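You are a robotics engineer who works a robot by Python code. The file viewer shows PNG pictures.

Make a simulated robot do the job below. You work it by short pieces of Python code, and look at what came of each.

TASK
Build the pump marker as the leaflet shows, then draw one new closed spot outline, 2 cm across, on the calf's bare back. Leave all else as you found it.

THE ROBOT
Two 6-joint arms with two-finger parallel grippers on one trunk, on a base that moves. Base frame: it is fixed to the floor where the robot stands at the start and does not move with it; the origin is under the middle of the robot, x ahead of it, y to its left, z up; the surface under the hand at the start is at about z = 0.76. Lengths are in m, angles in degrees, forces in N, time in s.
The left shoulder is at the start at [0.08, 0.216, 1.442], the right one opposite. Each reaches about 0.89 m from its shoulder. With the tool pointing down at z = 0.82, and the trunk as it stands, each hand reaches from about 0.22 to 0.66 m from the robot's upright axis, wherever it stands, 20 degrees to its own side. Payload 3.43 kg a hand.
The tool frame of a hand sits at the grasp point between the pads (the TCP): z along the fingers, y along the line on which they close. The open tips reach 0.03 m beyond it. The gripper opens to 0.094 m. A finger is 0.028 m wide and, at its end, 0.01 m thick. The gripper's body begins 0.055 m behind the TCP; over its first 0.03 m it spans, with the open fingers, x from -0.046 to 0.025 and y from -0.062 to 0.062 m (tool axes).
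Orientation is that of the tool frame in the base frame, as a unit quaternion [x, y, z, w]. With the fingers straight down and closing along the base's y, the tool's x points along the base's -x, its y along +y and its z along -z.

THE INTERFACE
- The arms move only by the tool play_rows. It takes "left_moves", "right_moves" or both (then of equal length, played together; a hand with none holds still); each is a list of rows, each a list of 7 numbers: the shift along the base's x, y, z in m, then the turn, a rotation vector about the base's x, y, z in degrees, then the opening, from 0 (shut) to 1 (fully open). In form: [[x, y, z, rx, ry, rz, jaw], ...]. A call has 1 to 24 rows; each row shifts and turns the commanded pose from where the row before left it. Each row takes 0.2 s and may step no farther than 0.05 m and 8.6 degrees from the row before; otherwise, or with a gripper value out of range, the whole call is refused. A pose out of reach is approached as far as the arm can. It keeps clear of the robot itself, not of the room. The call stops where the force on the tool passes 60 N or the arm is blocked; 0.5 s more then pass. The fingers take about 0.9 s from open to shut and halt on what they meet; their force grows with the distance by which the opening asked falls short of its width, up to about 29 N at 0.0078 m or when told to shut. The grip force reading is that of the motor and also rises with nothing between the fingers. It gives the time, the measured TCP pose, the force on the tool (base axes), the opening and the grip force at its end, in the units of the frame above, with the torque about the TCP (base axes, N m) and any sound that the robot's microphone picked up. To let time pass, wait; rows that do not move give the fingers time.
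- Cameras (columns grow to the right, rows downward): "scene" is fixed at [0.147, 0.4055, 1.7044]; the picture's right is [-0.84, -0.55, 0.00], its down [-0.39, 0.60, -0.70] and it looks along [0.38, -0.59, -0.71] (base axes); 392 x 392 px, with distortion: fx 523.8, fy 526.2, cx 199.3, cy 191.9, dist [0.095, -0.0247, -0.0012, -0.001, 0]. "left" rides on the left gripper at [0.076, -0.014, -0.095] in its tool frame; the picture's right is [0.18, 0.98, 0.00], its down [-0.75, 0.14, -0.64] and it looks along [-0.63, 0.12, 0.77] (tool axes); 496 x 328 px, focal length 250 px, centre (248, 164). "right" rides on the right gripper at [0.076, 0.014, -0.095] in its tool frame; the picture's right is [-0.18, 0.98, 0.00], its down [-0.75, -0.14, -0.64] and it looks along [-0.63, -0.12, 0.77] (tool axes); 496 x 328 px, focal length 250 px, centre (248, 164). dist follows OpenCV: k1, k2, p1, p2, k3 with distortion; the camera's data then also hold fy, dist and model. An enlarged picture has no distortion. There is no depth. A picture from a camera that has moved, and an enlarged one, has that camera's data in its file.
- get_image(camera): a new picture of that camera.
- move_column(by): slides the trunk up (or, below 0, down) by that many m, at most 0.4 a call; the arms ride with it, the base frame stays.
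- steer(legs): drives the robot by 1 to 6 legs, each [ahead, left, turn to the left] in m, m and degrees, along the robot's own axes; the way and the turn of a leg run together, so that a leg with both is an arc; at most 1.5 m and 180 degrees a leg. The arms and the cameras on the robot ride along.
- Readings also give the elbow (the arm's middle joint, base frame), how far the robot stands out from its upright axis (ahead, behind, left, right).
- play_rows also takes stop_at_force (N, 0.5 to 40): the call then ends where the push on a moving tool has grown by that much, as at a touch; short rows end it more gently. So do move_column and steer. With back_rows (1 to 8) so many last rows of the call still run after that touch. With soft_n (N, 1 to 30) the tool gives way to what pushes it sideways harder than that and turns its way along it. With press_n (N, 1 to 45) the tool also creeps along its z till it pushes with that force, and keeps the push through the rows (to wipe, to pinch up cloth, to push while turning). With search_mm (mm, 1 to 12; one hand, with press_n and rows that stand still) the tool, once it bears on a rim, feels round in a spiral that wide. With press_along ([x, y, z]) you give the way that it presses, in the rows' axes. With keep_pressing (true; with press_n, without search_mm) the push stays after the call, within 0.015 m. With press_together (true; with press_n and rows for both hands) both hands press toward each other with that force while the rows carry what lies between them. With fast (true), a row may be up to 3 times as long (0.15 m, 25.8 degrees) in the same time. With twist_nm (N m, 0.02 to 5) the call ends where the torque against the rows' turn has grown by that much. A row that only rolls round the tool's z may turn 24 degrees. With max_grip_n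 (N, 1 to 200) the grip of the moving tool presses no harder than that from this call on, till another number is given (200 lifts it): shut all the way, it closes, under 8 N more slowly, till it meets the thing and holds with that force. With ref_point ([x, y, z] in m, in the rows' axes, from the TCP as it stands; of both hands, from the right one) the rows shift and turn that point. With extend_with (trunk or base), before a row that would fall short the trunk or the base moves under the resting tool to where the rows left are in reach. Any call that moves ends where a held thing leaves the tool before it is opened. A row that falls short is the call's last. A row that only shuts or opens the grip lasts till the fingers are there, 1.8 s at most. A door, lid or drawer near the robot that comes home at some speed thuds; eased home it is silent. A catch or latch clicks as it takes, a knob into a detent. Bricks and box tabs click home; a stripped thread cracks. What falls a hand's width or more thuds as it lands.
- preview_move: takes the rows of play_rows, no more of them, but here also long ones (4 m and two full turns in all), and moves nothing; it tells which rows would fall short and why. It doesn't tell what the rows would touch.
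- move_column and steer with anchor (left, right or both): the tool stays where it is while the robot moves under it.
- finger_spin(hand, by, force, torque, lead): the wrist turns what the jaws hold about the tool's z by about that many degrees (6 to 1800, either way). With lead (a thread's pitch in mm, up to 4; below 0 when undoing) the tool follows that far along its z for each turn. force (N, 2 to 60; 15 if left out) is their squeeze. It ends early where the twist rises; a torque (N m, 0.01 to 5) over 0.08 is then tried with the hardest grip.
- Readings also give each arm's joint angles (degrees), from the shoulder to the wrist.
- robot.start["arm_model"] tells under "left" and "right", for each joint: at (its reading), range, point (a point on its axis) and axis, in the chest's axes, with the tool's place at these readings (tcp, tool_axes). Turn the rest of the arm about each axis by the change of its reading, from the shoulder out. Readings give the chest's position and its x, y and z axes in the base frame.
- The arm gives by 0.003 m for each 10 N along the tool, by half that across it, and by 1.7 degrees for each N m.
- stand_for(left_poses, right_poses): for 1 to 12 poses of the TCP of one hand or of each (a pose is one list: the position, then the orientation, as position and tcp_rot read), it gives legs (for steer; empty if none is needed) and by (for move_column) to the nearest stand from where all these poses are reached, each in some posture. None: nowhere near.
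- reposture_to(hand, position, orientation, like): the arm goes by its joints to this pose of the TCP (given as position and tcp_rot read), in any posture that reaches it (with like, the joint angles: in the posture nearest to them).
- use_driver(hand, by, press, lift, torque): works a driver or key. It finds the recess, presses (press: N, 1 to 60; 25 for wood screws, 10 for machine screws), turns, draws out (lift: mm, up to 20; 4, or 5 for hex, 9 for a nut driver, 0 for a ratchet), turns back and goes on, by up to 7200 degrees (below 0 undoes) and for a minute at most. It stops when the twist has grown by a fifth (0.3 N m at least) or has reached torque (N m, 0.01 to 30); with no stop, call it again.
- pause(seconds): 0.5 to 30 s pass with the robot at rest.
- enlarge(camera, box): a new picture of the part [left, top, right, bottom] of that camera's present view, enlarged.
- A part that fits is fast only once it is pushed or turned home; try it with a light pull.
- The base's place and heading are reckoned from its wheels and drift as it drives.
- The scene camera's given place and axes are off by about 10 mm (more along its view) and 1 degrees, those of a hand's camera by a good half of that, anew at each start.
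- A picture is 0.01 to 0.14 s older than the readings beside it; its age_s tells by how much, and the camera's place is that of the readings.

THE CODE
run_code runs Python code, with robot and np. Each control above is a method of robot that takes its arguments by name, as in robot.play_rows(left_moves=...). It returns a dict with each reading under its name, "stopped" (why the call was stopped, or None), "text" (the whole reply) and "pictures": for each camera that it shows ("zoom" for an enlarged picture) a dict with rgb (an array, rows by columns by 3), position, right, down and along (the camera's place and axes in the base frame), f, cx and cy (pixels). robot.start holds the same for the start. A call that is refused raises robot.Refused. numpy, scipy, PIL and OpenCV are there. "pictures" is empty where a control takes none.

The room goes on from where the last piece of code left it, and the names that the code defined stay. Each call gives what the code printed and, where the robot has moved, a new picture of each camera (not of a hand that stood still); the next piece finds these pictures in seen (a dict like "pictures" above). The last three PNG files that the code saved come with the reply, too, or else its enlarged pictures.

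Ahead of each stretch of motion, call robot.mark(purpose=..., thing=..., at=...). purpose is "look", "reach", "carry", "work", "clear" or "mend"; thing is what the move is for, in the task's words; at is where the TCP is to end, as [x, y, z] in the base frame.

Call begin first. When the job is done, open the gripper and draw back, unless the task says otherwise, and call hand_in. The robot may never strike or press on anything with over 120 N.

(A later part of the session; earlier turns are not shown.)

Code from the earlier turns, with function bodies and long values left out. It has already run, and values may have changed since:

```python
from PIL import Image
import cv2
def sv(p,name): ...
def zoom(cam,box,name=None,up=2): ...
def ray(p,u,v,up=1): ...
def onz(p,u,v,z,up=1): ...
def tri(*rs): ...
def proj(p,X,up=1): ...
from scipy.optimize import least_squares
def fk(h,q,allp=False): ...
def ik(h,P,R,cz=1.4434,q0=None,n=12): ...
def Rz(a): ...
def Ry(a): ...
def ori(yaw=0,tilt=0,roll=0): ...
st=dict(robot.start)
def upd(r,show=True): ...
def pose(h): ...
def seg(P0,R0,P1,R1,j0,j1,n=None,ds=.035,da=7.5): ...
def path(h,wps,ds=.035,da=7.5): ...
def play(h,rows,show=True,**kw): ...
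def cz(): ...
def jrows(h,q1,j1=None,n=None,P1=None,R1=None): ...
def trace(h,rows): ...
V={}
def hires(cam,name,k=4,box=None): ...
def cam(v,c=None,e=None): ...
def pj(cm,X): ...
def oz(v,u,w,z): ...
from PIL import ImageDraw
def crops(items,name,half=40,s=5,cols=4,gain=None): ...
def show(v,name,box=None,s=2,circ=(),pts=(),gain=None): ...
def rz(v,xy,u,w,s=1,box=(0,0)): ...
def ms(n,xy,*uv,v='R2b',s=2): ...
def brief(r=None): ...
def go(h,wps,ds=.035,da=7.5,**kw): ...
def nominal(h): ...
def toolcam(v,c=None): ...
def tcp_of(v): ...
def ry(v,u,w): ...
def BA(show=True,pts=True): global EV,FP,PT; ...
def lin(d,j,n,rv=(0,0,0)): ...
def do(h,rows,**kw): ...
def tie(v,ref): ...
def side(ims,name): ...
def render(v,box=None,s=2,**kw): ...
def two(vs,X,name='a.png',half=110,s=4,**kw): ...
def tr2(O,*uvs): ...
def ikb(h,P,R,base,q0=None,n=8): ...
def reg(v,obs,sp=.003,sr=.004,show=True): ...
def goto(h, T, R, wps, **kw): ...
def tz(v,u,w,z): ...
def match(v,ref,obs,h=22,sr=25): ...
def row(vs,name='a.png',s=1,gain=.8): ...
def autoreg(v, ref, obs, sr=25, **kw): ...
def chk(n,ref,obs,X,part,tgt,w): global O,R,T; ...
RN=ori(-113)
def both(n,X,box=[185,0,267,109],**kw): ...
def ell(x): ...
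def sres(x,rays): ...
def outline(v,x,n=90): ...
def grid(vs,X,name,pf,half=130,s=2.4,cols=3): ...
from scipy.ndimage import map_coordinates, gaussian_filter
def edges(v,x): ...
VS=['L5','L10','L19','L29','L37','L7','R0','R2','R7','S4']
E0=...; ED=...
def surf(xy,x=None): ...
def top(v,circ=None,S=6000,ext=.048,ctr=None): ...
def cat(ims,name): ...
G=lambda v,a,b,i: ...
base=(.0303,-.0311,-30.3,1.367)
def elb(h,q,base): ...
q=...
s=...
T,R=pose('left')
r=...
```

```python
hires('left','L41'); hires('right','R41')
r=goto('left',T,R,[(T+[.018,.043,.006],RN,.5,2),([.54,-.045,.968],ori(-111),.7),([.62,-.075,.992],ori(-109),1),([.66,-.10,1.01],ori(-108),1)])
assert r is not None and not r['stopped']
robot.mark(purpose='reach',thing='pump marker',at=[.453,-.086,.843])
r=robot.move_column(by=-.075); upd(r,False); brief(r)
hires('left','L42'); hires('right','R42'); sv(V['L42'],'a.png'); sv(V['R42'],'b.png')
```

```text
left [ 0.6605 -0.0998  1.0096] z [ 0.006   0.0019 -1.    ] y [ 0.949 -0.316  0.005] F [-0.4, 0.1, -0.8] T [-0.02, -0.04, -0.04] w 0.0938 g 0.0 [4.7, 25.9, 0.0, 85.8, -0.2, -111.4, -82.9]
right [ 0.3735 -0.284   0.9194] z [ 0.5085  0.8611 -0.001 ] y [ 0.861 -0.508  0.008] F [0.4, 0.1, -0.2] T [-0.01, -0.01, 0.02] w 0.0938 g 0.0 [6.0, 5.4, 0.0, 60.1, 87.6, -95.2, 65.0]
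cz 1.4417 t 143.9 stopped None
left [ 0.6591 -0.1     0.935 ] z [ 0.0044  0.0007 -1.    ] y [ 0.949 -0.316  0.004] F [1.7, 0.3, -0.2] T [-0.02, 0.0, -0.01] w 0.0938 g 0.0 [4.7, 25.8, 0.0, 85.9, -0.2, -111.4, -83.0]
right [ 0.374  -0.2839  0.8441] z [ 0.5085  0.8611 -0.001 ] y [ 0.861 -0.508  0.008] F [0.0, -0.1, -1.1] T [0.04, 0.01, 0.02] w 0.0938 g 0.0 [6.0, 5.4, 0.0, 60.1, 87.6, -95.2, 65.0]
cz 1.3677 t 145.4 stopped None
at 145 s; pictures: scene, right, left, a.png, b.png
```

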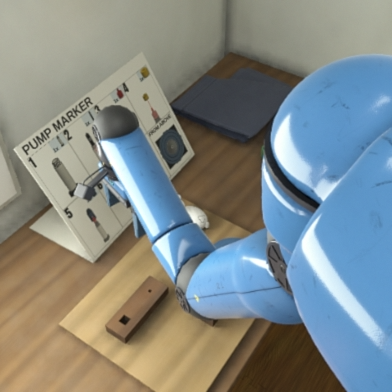

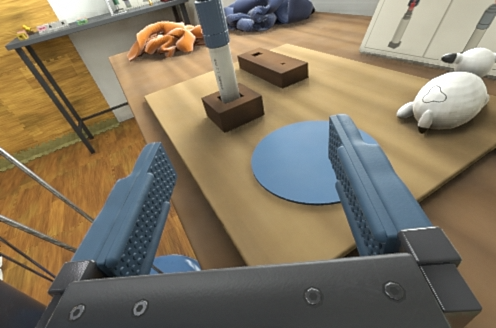

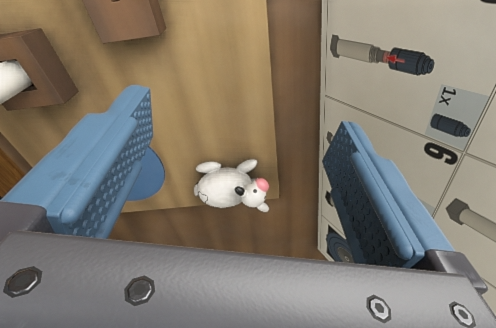

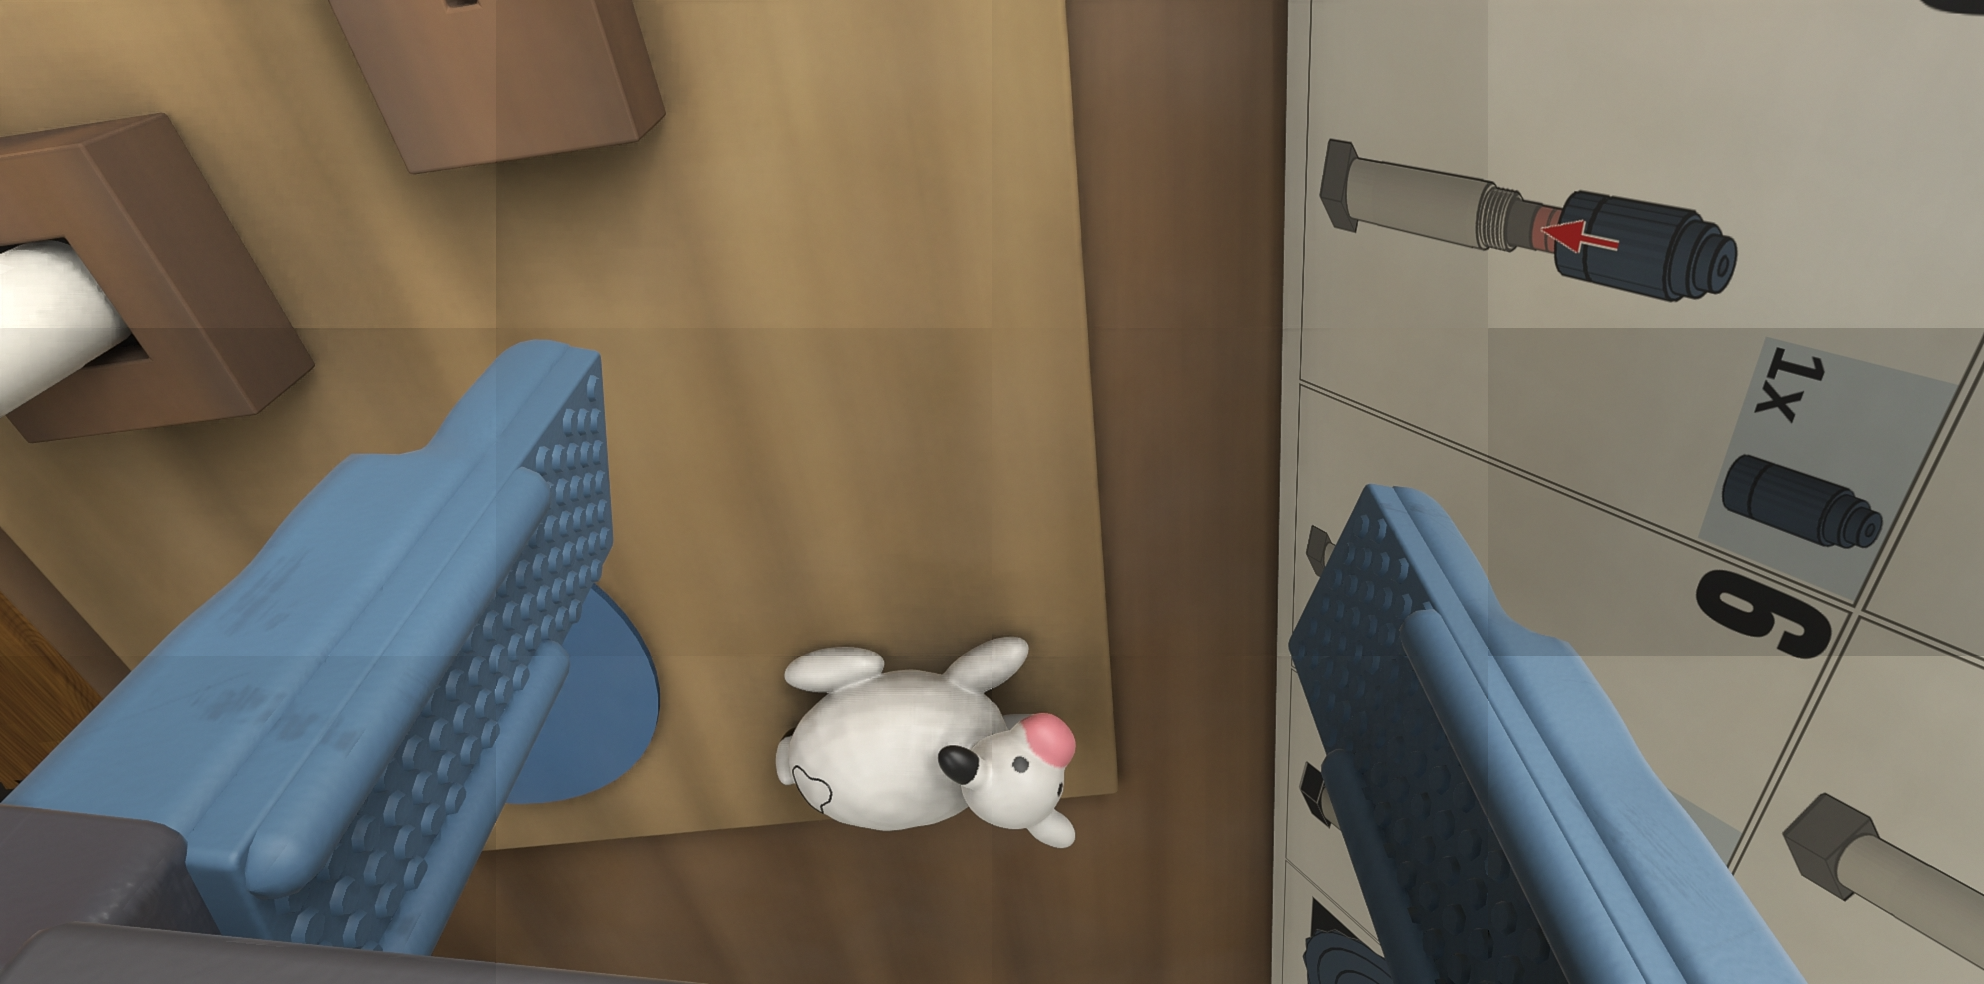

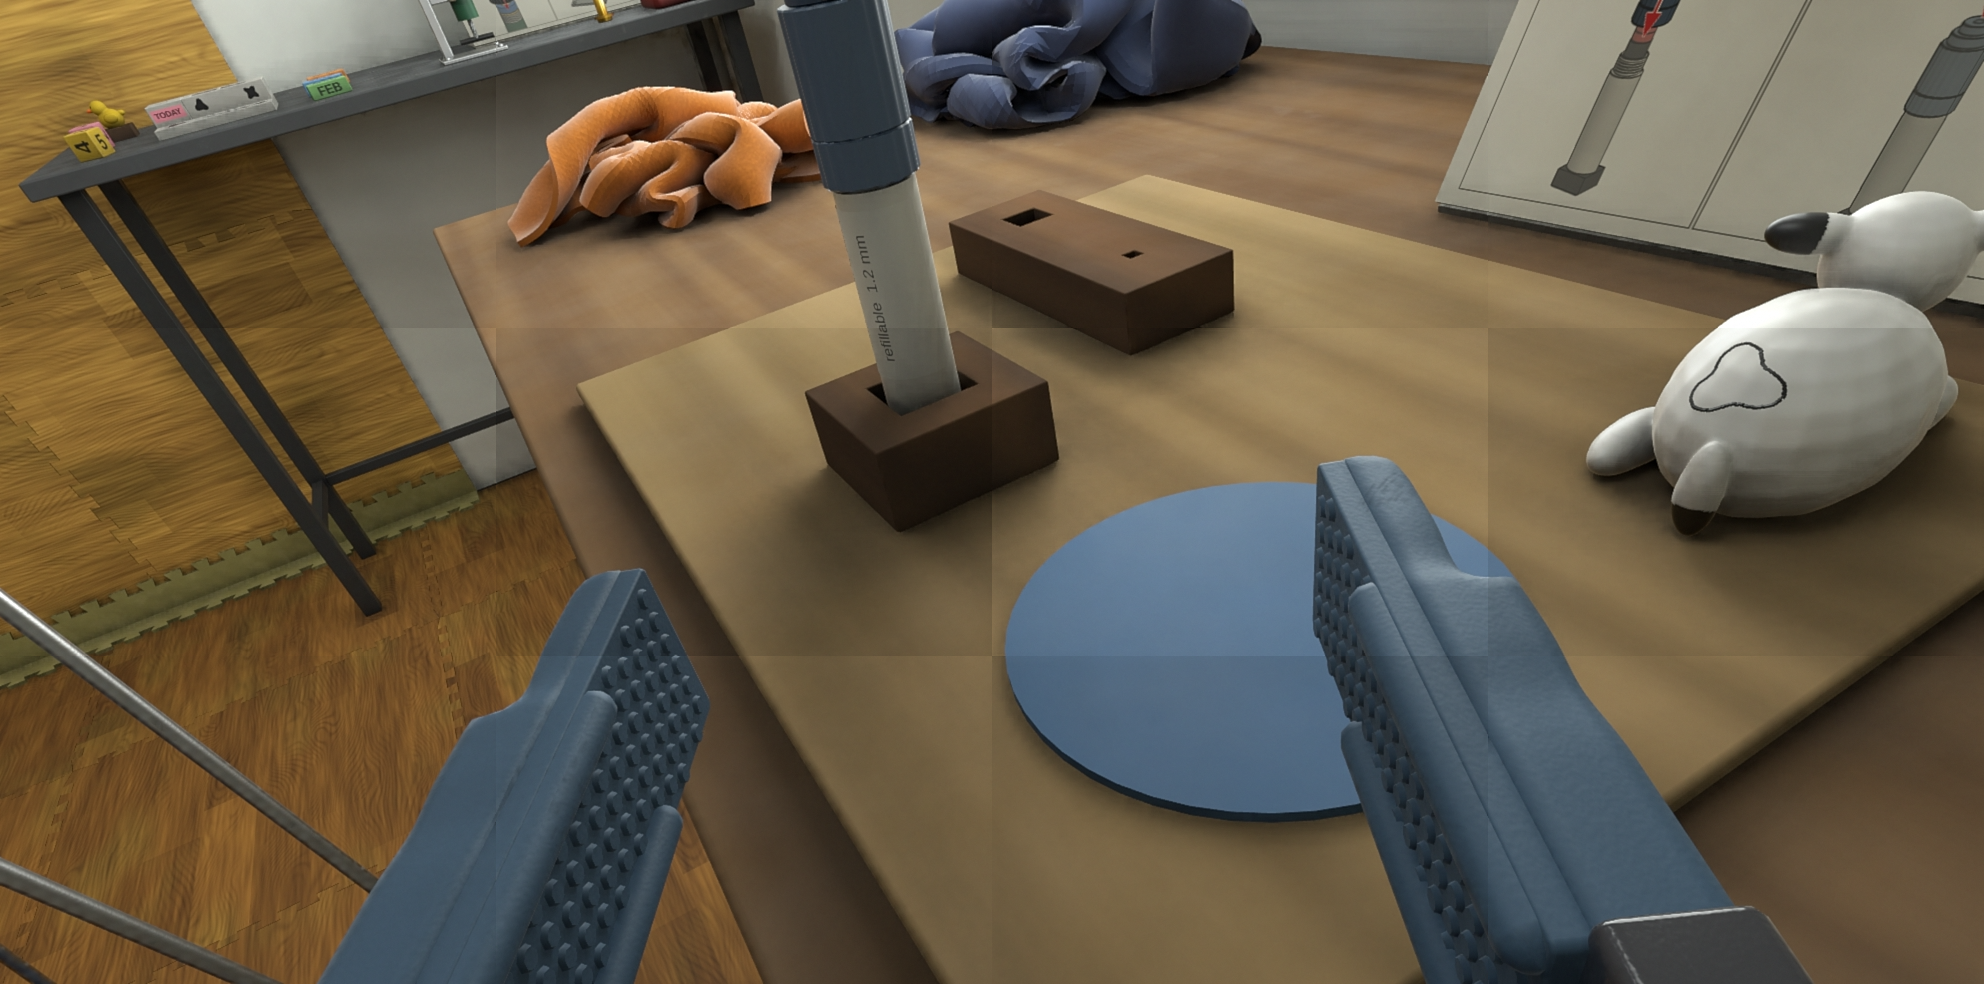

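```python
O42=dict(At=(412,173),Dt=(637,140),Db=(666,115),Et=(82,145),Ht=(256,413),Hb=(315,366),Gt=(29,442),d56=(1300,382),d78=(1287,860))
reg('L42',O42)
OR42=dict(At=(1125,293),Ab=(1131,355),Bt=(949,223),Bb=(959,273),Dt=(1233,251),Db=(1234,311),Ht=(1047,381),Hb=(1058,458),Ft=(805,393),Fb=(827,464),Gt=(875,451),mFL=(1147,175),lfL=(1459,188),d56=(1691,227))
T,R=reg('R42',OR42)
RG=ori(52,90,180); MG=np.array([.4527,-.0860,.843])
goto('right',T,R,[(MG-RG[:,2]*.06,RG,.7),(MG,RG,.55,4)],ds=.03)
hires('right','R43'); sv(V['R43'],'a.png')
```

```text
L42 res [-1.7  0.5  1.3  1.7 -0.6 -3.1  0.1 -1.2  0.4  1.5 -0.2 -4.1  0.6  0.8
  0.5 -0.4 -2.5  0.6] 
 tcp [ 0.6587 -0.1003  0.936 ] minus reading [-0.0004 -0.0003  0.001 ] rot [ 0.21 -0.25 -0.  ] z [ 0.0088  0.0043 -1.    ]
R42 res [-0.5  0.4 -0.8 -0.6  0.2  0.2  0.4  0.8  0.1 -1.1 -0.4 -0.6 -0.6  0.6
  0.4 -0.8 -0.5 -0.8  0.4 -0.2  1.5  2.3 -0.9 -0.6 -0.3  0.6  1.4  0.8] 
 tcp [ 0.3721 -0.2858  0.8442] minus reading [-0.0019 -0.0019  0.0001] rot [0.17 0.12 0.15] z [0.5062 0.8624 0.0004]
left [ 0.6601 -0.1     0.9352] z [ 0.0044  0.0007 -1.    ] y [ 0.949 -0.316  0.004] F [-0.2, -0.3, 0.7] T [-0.01, -0.02, -0.01] w 0.0938 g 0.0 [4.7, 25.8, 0.0, 85.9, -0.2, -111.3, -82.9]
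right [ 0.4543 -0.0854  0.8444] z [ 0.622   0.783  -0.0006] y [ 0.783 -0.622  0.001] F [-0.1, -1.0, -0.3] T [0.01, -0.01, 0.03] w 0.0519 g 0.2 [-32.0, 4.2, 0.0, 61.4, 109.1, -54.2, 59.4]
cz 1.3667 t 147.7 stopped None
at 148 s; pictures: scene, right, a.png
```

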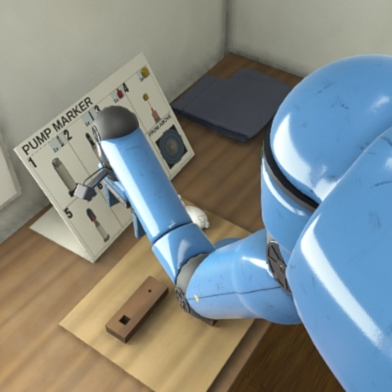

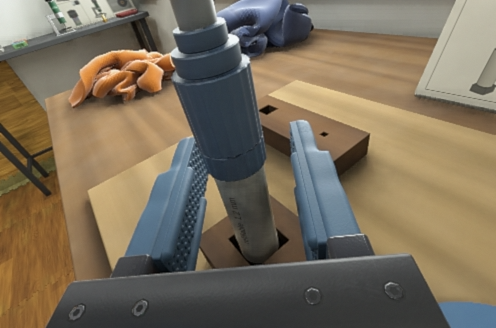

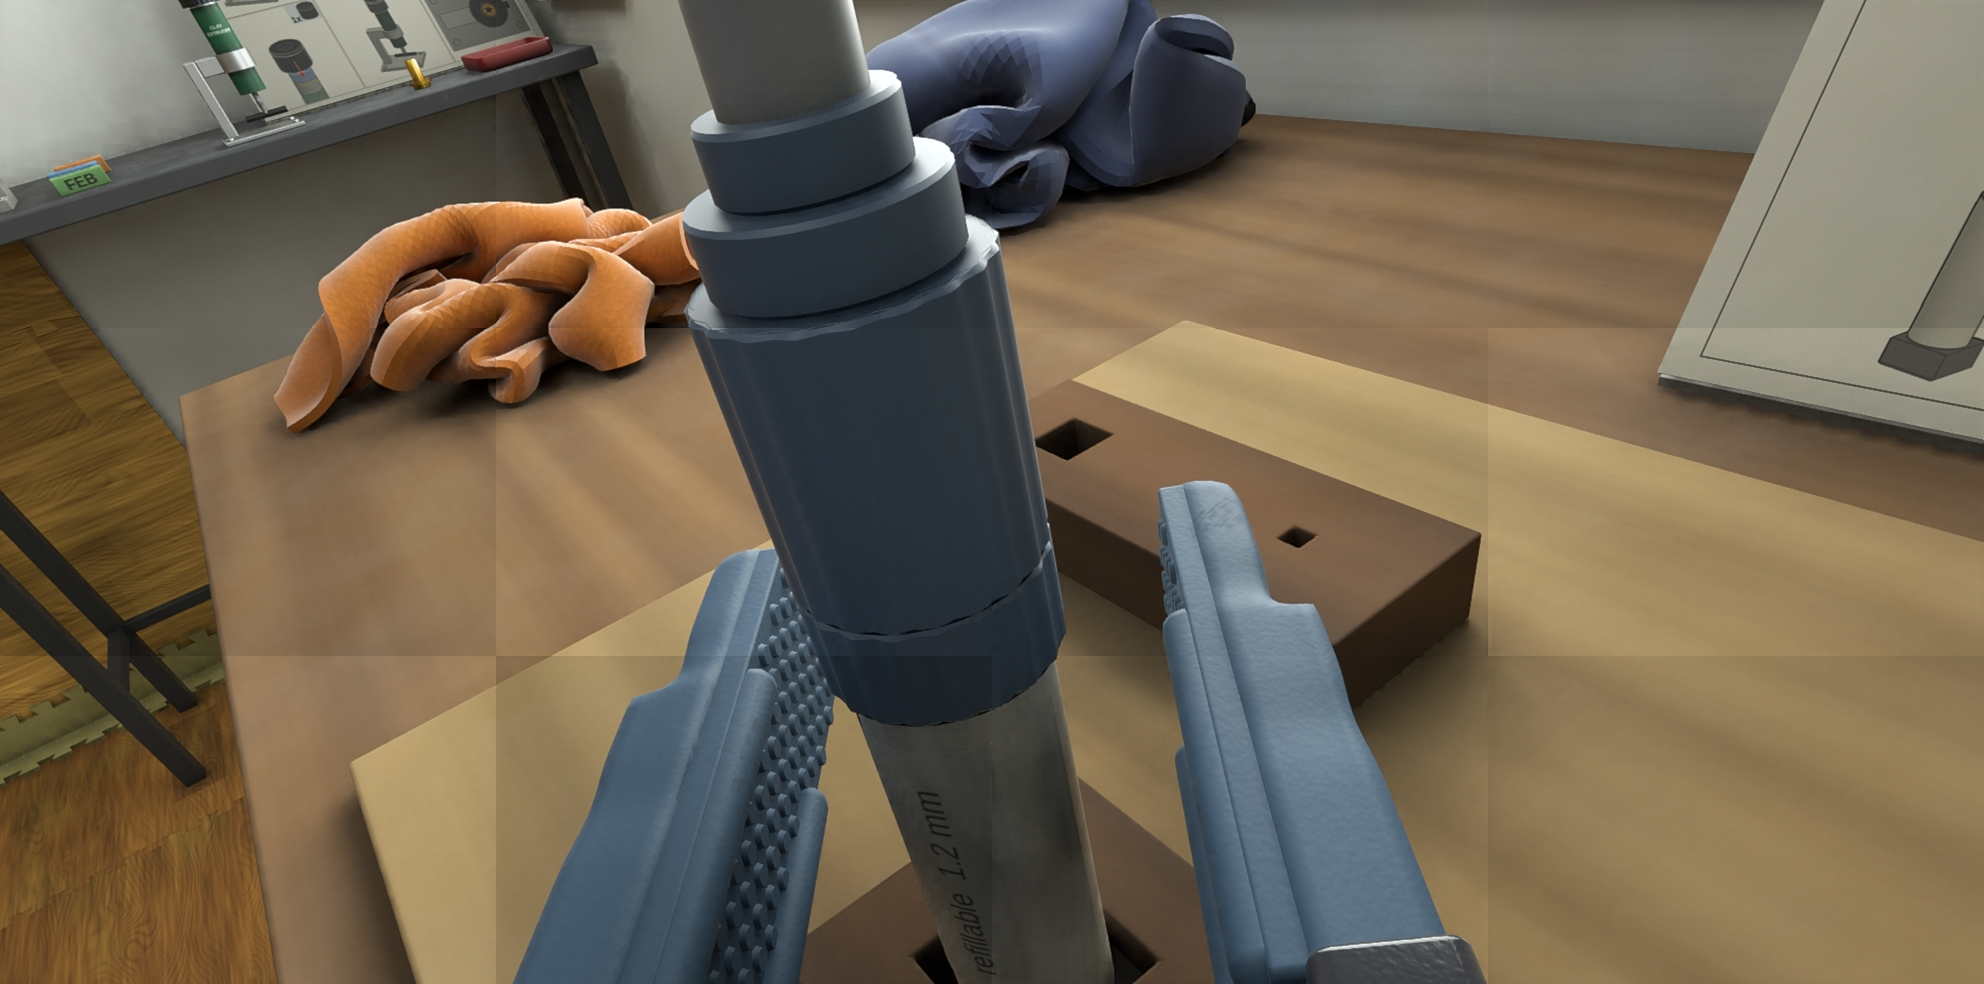

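```python
OR43=dict(Dt=(1481,533),Db=(1469,618),Ct=(1073,380),mFL=(1185,320),lfL=(1700,356))
T,R=reg('R43',OR43,sr=.002)
d=MG-T; d[2]=min(0,d[2]); print(d); assert np.abs(d).max()<.004
do('right',lin(d,.4,1)+lin([0,0,0],0,2),max_grip_n=200)
hires('right','R44'); TG_,RG_=reg('R44',match('R44','R43',OR43),sr=.002); PG,RGr=pose('right')
show('R44','a.png',[500,0,1500,984],1.2,circ=[([.4527,-.086,.8597],.0138),([.4527,-.086,.9155],.0084),([.4527,-.086,.81],.012)])
```

```text
R43 res [ 2.1  0.2 -1.  -3.4 -2.2  0.2  0.4  0.1  0.3  1. ] 
 tcp [ 0.4522 -0.0869  0.8447] minus reading [-0.0021 -0.0015  0.0003] rot [0.19 0.23 0.31] z [ 0.6178  0.7863 -0.0005]
[ 0.0005  0.0009 -0.0017]
left [ 0.6598 -0.1001  0.9354] z [ 0.006   0.0019 -1.    ] y [ 0.949 -0.316  0.005] F [0.3, 0.2, 0.5] T [0.01, 0.01, -0.01] w 0.0938 g 0.1 [4.7, 25.8, 0.0, 85.9, -0.2, -111.3, -82.9]
right [ 0.4546 -0.0832  0.8425] z [0.6191 0.7853 0.0006] y [ 0.785 -0.619 -0.001] F [-0.3, -0.3, 2.0] T [0.01, 0.0, -0.02] w 0.0276 g 29.3 [-32.2, 4.4, 0.0, 61.0, 109.4, -54.1, 59.0]
cz 1.368 t 148.8 stopped None
R44 res [ 3.6  0.1 -0.5 -1.5 -2.1 -0.   0.   0.4  0.1  1.2] 
 tcp [ 0.4514 -0.0853  0.8433] minus reading [-0.0032 -0.0021  0.0008] rot [-0.04  0.06  0.  ] z [ 0.619   0.7854 -0.0006]
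at 149 s; pictures: scene, right, a.png
```

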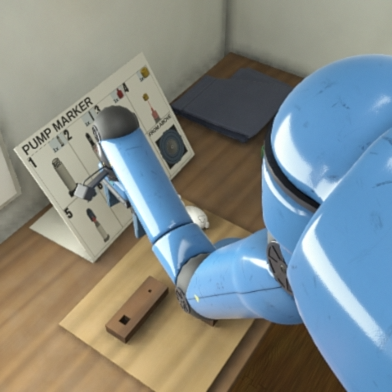

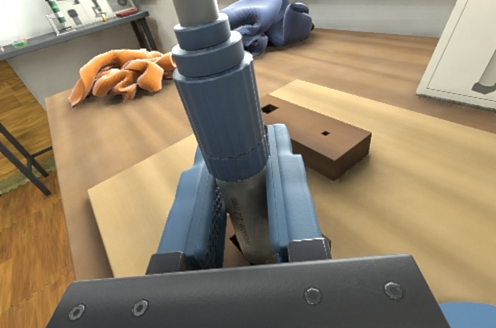

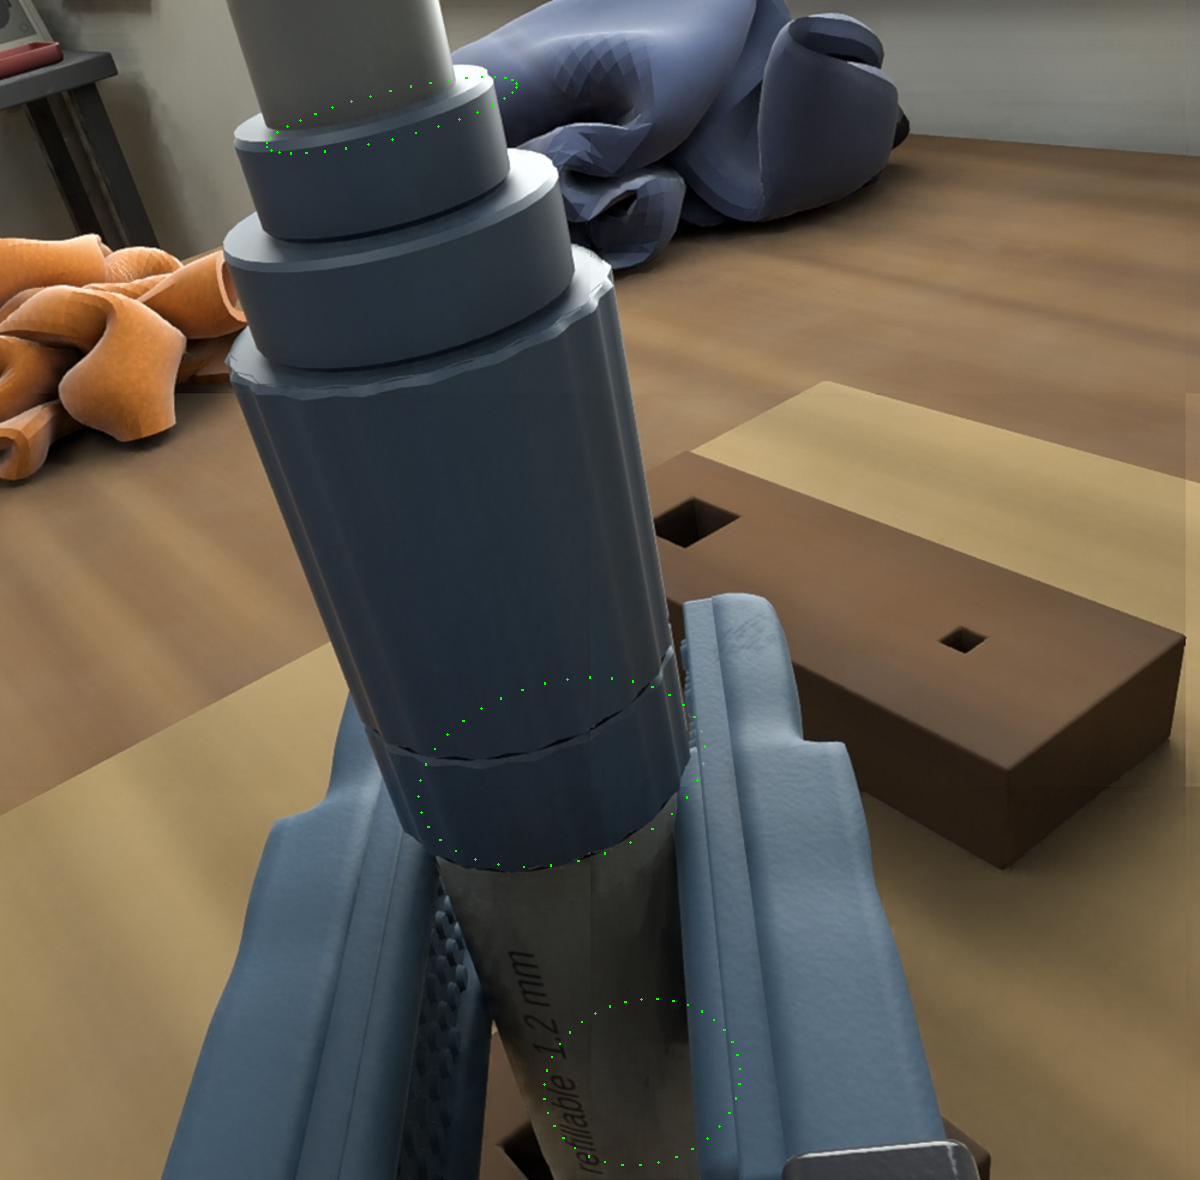

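```python
TIP=np.array([.0999,-.0007,-.0007]); RW=ori(28,90,0); CC=np.array([.6095,-.2596]); P0=surf(CC+[-.01,0]); print(P0)
HOV=P0+[0,0,.014]-RW@TIP
robot.mark(purpose='carry',thing='pump marker',at=[float(a) for a in HOV])
r=do('right',lin([0,0,.014],0,3),stop_at_force=8); assert not r['stopped']
T=TG_+[0,0,.0135]
wps=[(T+[0,0,.028],RG_,0,2),([.47,-.15,.915],ori(47,90,150),0),([.51,-.21,.94],ori(40,90,90),0),([.56,-.245,.948],ori(33,90,30),0),(HOV+[-.004,0,.018],RW,0),(HOV,RW,0,3)]
rows=[]; A,Ra=T,RG_
for w in wps: rows+=seg(A,Ra,np.array(w[0]),w[1],0,0,w[3] if len(w)>3 else None,.035,8.3); A,Ra=np.array(w[0]),w[1]
print(len(rows),robot.preview_move(right_moves=rows[:24])['text'])
OUT=[(T,RG_)]+[(np.array(w[0]),w[1]) for w in wps]
assert 'every row' in robot.preview_move(right_moves=rows[:24])['text']
do('right',rows)
CB=[180,130,262,239]
hires('left','L45'); hires('left','L45b',k=6,box=CB); sv(V['L45'],'b.png'); reg('L45',match('L45','L42',{k:v for k,v in O42.items() if k!='Gt'})); tie('L45b','L45')
show('L45b','a.png',s=2,pts=[P0,P0+[0,0,.014]])
```

```text
[ 0.5995 -0.2596  0.8115]
left [ 0.6602 -0.1001  0.9352] z [ 0.0044  0.0007 -1.    ] y [ 0.949 -0.316  0.004] F [1.0, -0.3, -0.3] T [0.04, -0.02, -0.02] w 0.0938 g 0.1 [4.7, 25.8, 0.0, 85.9, -0.2, -111.4, -82.9]
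right [ 0.4551 -0.0834  0.8554] z [0.6195 0.785  0.0007] y [ 0.785 -0.62   0.002] F [0.6, 1.0, -1.3] T [-0.01, -0.1, -0.02] w 0.0276 g 29.3 [-32.2, 2.9, 0.0, 65.3, 107.4, -53.2, 62.2]
cz 1.367 t 149.8 stopped None
29 every row is in reach
left [ 0.66   -0.1002  0.9352] z [ 0.006   0.0019 -1.    ] y [ 0.949 -0.316  0.005] F [0.1, 0.9, 0.6] T [-0.02, 0.0, 0.01] w 0.0938 g 0.1 [4.7, 25.8, 0.0, 85.9, -0.2, -111.3, -82.9]
right [ 0.6034 -0.2566  0.9255] z [ 0.8844  0.4666 -0.0021] y [-0.467  0.884 -0.002] F [-0.2, -0.8, -0.6] T [-0.01, 0.01, 0.02] w 0.0276 g 28.7 [-17.7, 16.8, 0.0, 60.6, 104.3, -42.0, -109.2]
cz 1.3671 t 156.7 stopped None
L45 res [-1.8  0.9  0.9  1.6 -0.7 -3.3  0.2 -0.4  0.9  1.6 -0.1 -3.5  0.7 -0.8
 -1.7  0.6] 
 tcp [ 0.6588 -0.1004  0.9351] minus reading [-0.0012 -0.0002 -0.0001] rot [ 0.18 -0.11 -0.06] z [ 0.008  0.005 -1.   ]
at 157 s; pictures: scene, right, b.png, a.png
```

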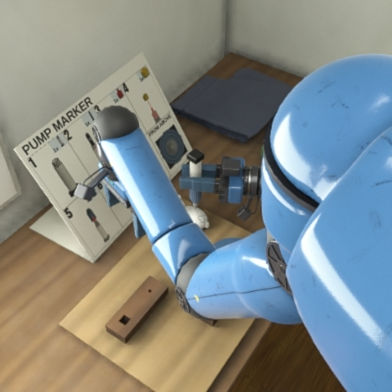

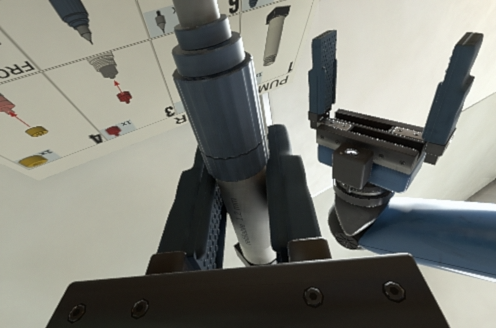

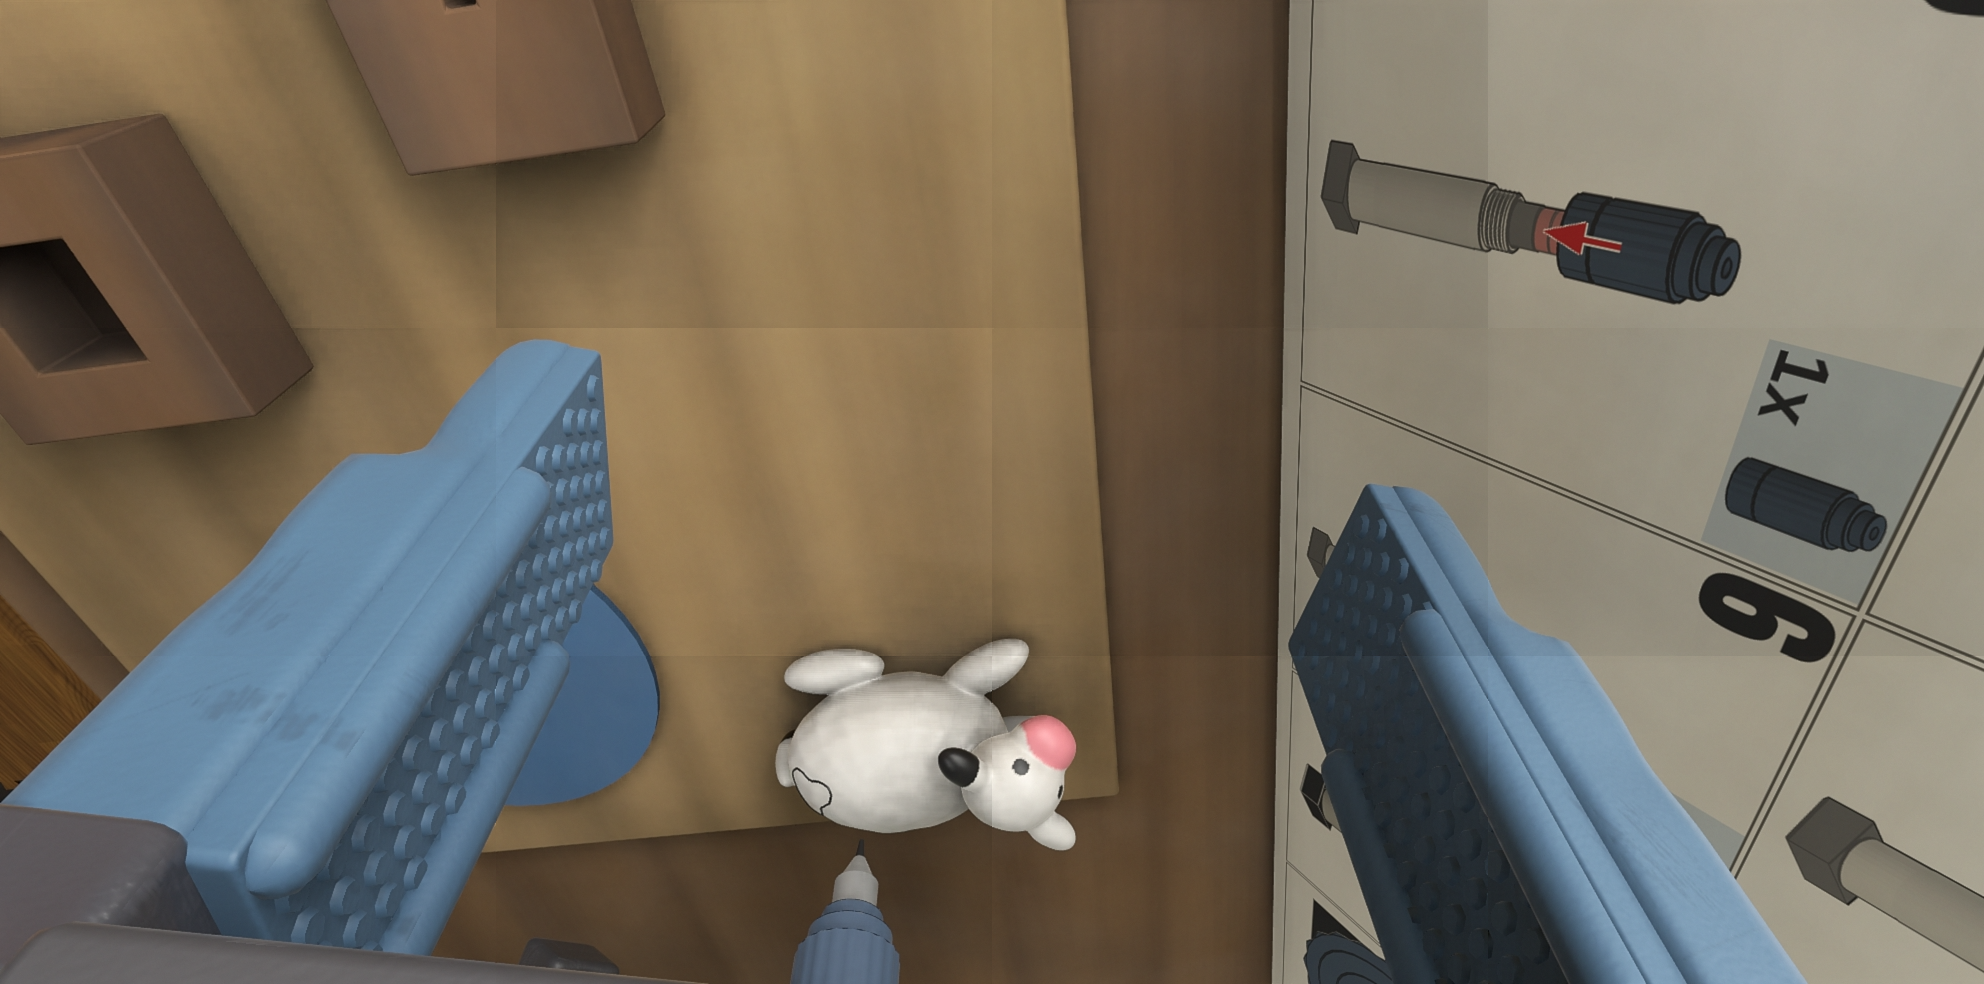

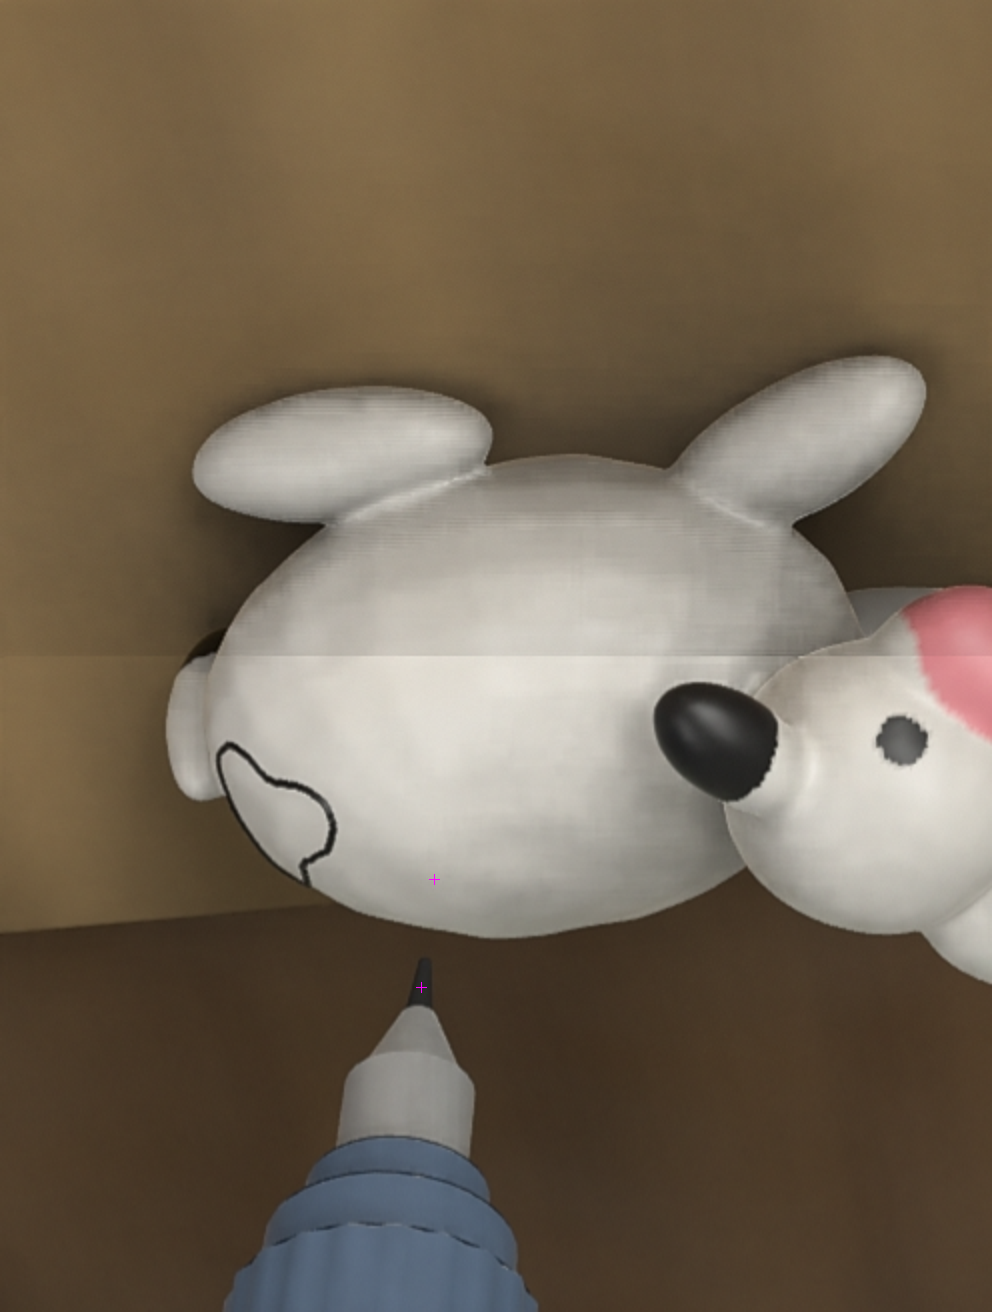

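```python
hires('scene','S45',k=6,box=[165,172,230,237]); EV['S45']=EV['S4']
hires('scene','S45t',k=6,box=[165,135,230,200]); EV['S45t']=EV['S4']
P,R=pose('right'); tipr=P+R@TIP; print(tipr)
cat([render('S45',s=2.4,pts=[tipr,P0]),render('S45t',s=2.4,pts=[P+R@[-.069,0,0],P])],'a.png')
show('L45b','b.png',[50,150,496,550],2.5,pts=list(outline('L45b',E0,24))+[tipr])
```

```text
[ 0.603  -0.2579  0.8256]
at 157 s; pictures: a.png, b.png
```

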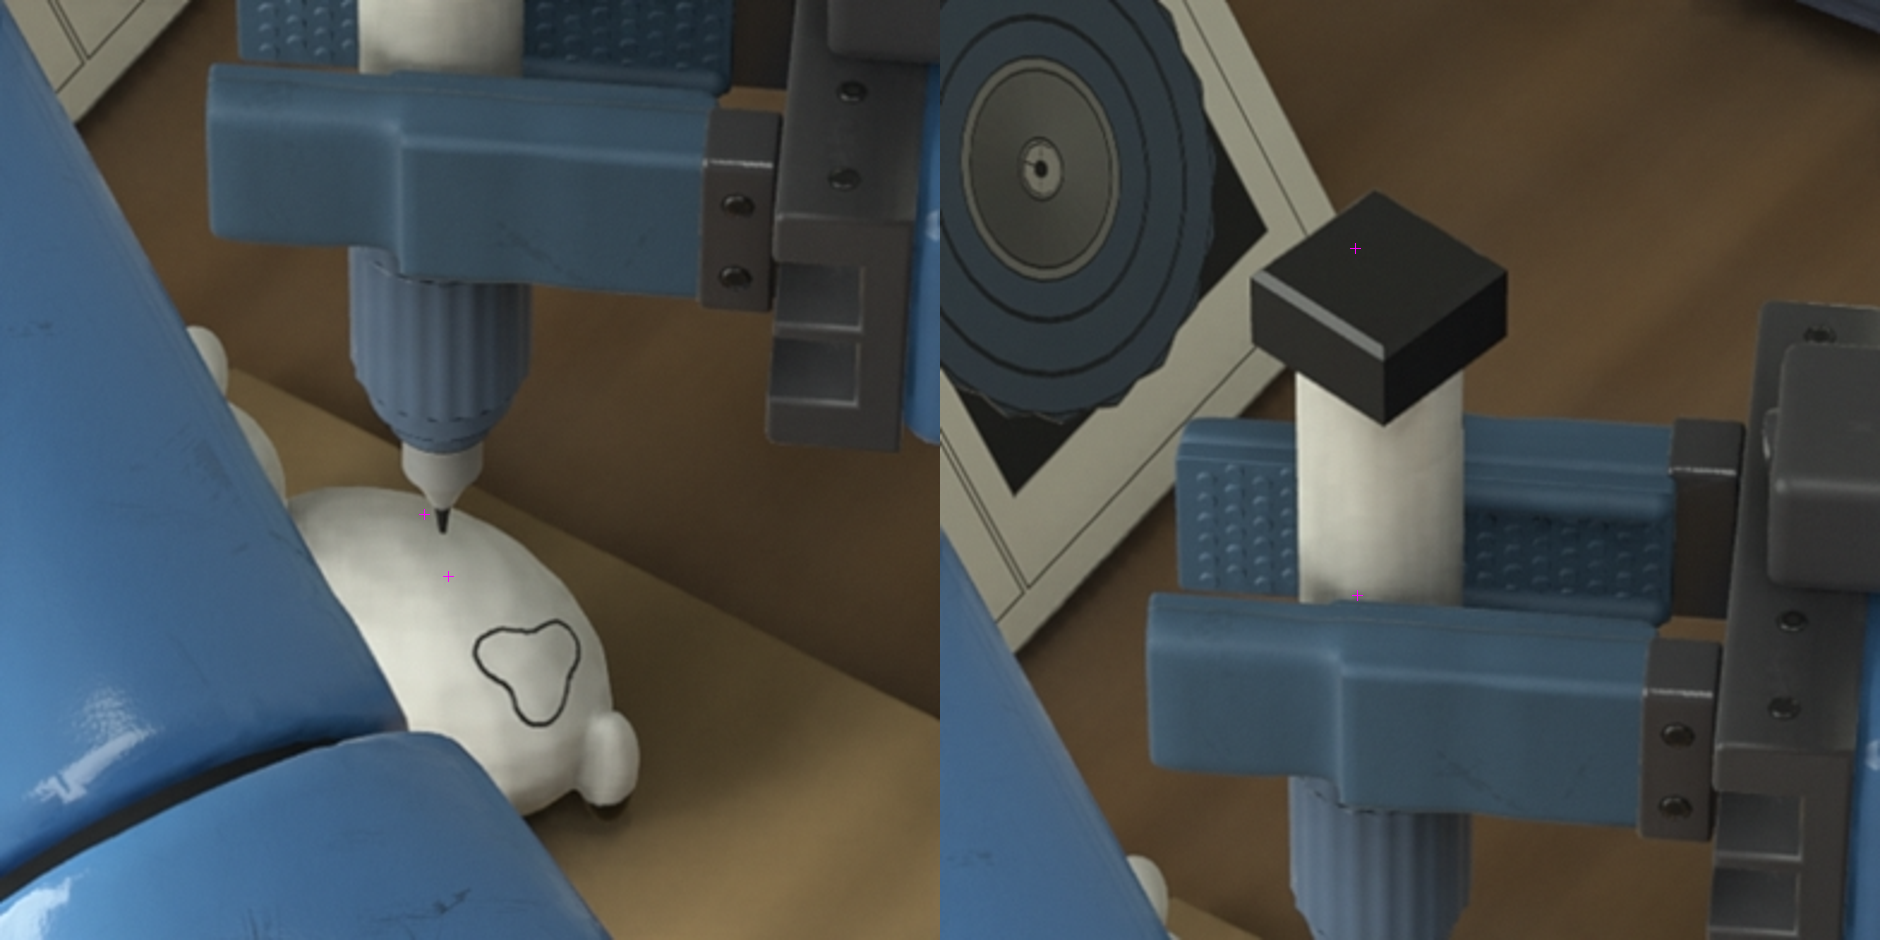

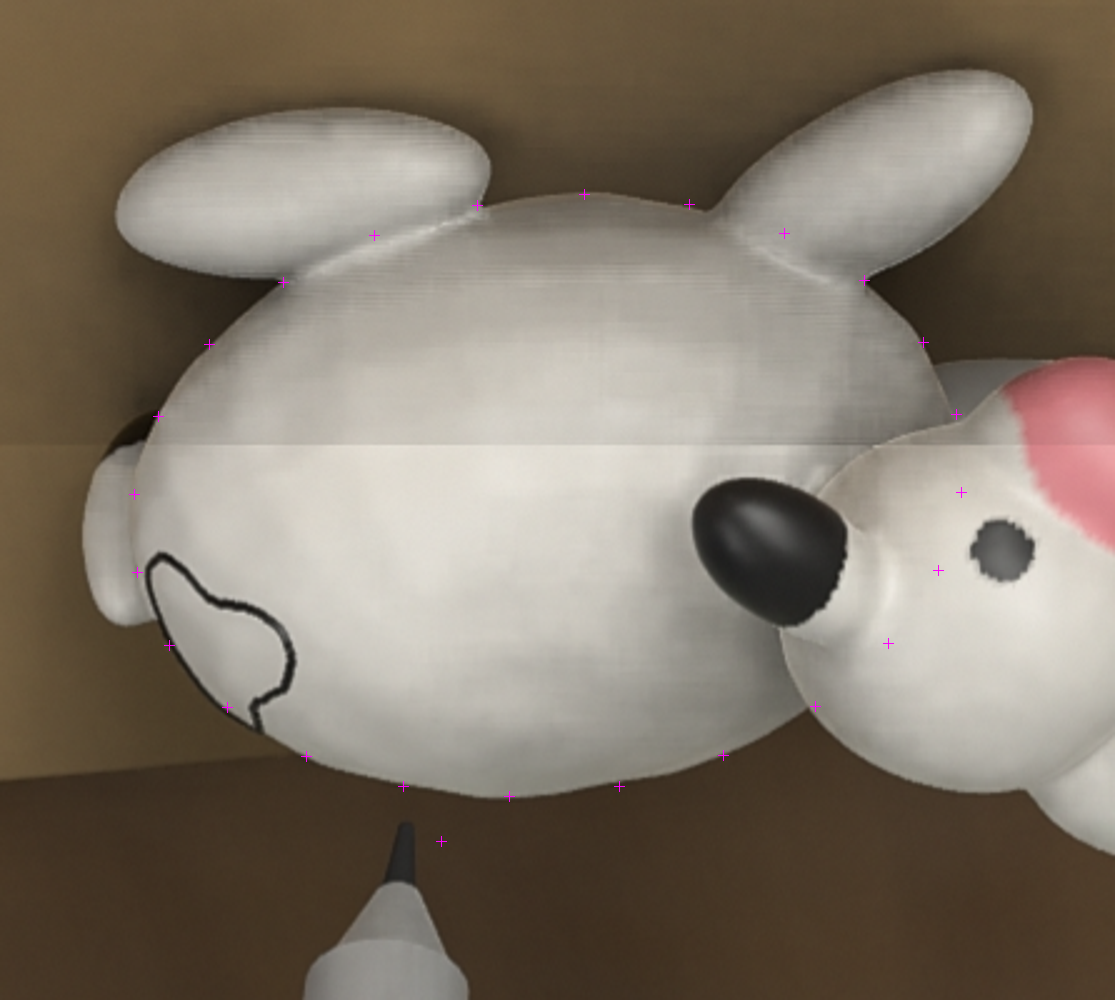

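```python
tip,e=tri(ry('S45',442.5/2.4,531/2.4),ry('L45b',50+406/2.5,150+826/2.5)); print(tip,e,tip-tipr)
d=P0-tip; print(d); assert np.abs(d[:2]).max()<.005 and -.017<d[2]<-.008
robot.mark(purpose='work',thing="spot outline on the calf's back",at=[float(a) for a in pose('right')[0]+d])
play('right',lin(d+[0,0,.0045],0,3),False)
do('right',lin([0,0,-.009],0,18),stop_at_force=1.8)
def look(n,s=2.4,pts=()):
    hires('left',f'L{n}'); hires('left',f'L{n}b',k=6,box=[185,170,267,224]); reg(f'L{n}',match(f'L{n}','L42',{k:v for k,v in O42.items() if k!='Gt'}),show=False); tie(f'L{n}b',f'L{n}')
    hires('scene',f'S{n}',k=6,box=[165,180,230,245]); EV[f'S{n}']=EV['S4']
    return two([f'L{n}b',f'S{n}'],surf(CC),half=100,s=4.5,pts=pts)
O=look(46,pts=[P0])
```

```text
[ 0.5999 -0.2583  0.8233] [0.0, 0.0] [-0.0032 -0.0004 -0.0023]
[-0.0004 -0.0013 -0.0117]
left [ 0.6597 -0.1001  0.9354] z [ 0.006   0.0019 -1.    ] y [ 0.949 -0.316  0.005] F [-0.3, -0.2, 0.5] T [-0.01, 0.02, 0.02] w 0.0938 g 0.1 [4.7, 25.8, 0.0, 85.9, -0.2, -111.3, -82.9]
right [ 0.603  -0.2582  0.9117] z [ 0.8832  0.4691 -0.0021] y [-0.469  0.883 -0.002] F [1.0, 0.6, 1.3] T [0.03, 0.01, 0.0] w 0.0276 g 29.0 [-17.5, 17.8, 0.0, 56.8, 107.1, -42.9, -113.0]
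cz 1.367 t 160.3 stopped stopped in row 11 (right hand): the force on the tool changed by as much as was asked; the commanded pose now lies on the row's line, as far along as the tool got
  > stopped in row 11 (right hand): the force on the tool changed by as much as was asked; the commanded pose now lies on the row's line, as far along as the tool got
at 160 s; pictures: scene, right, a.png
```

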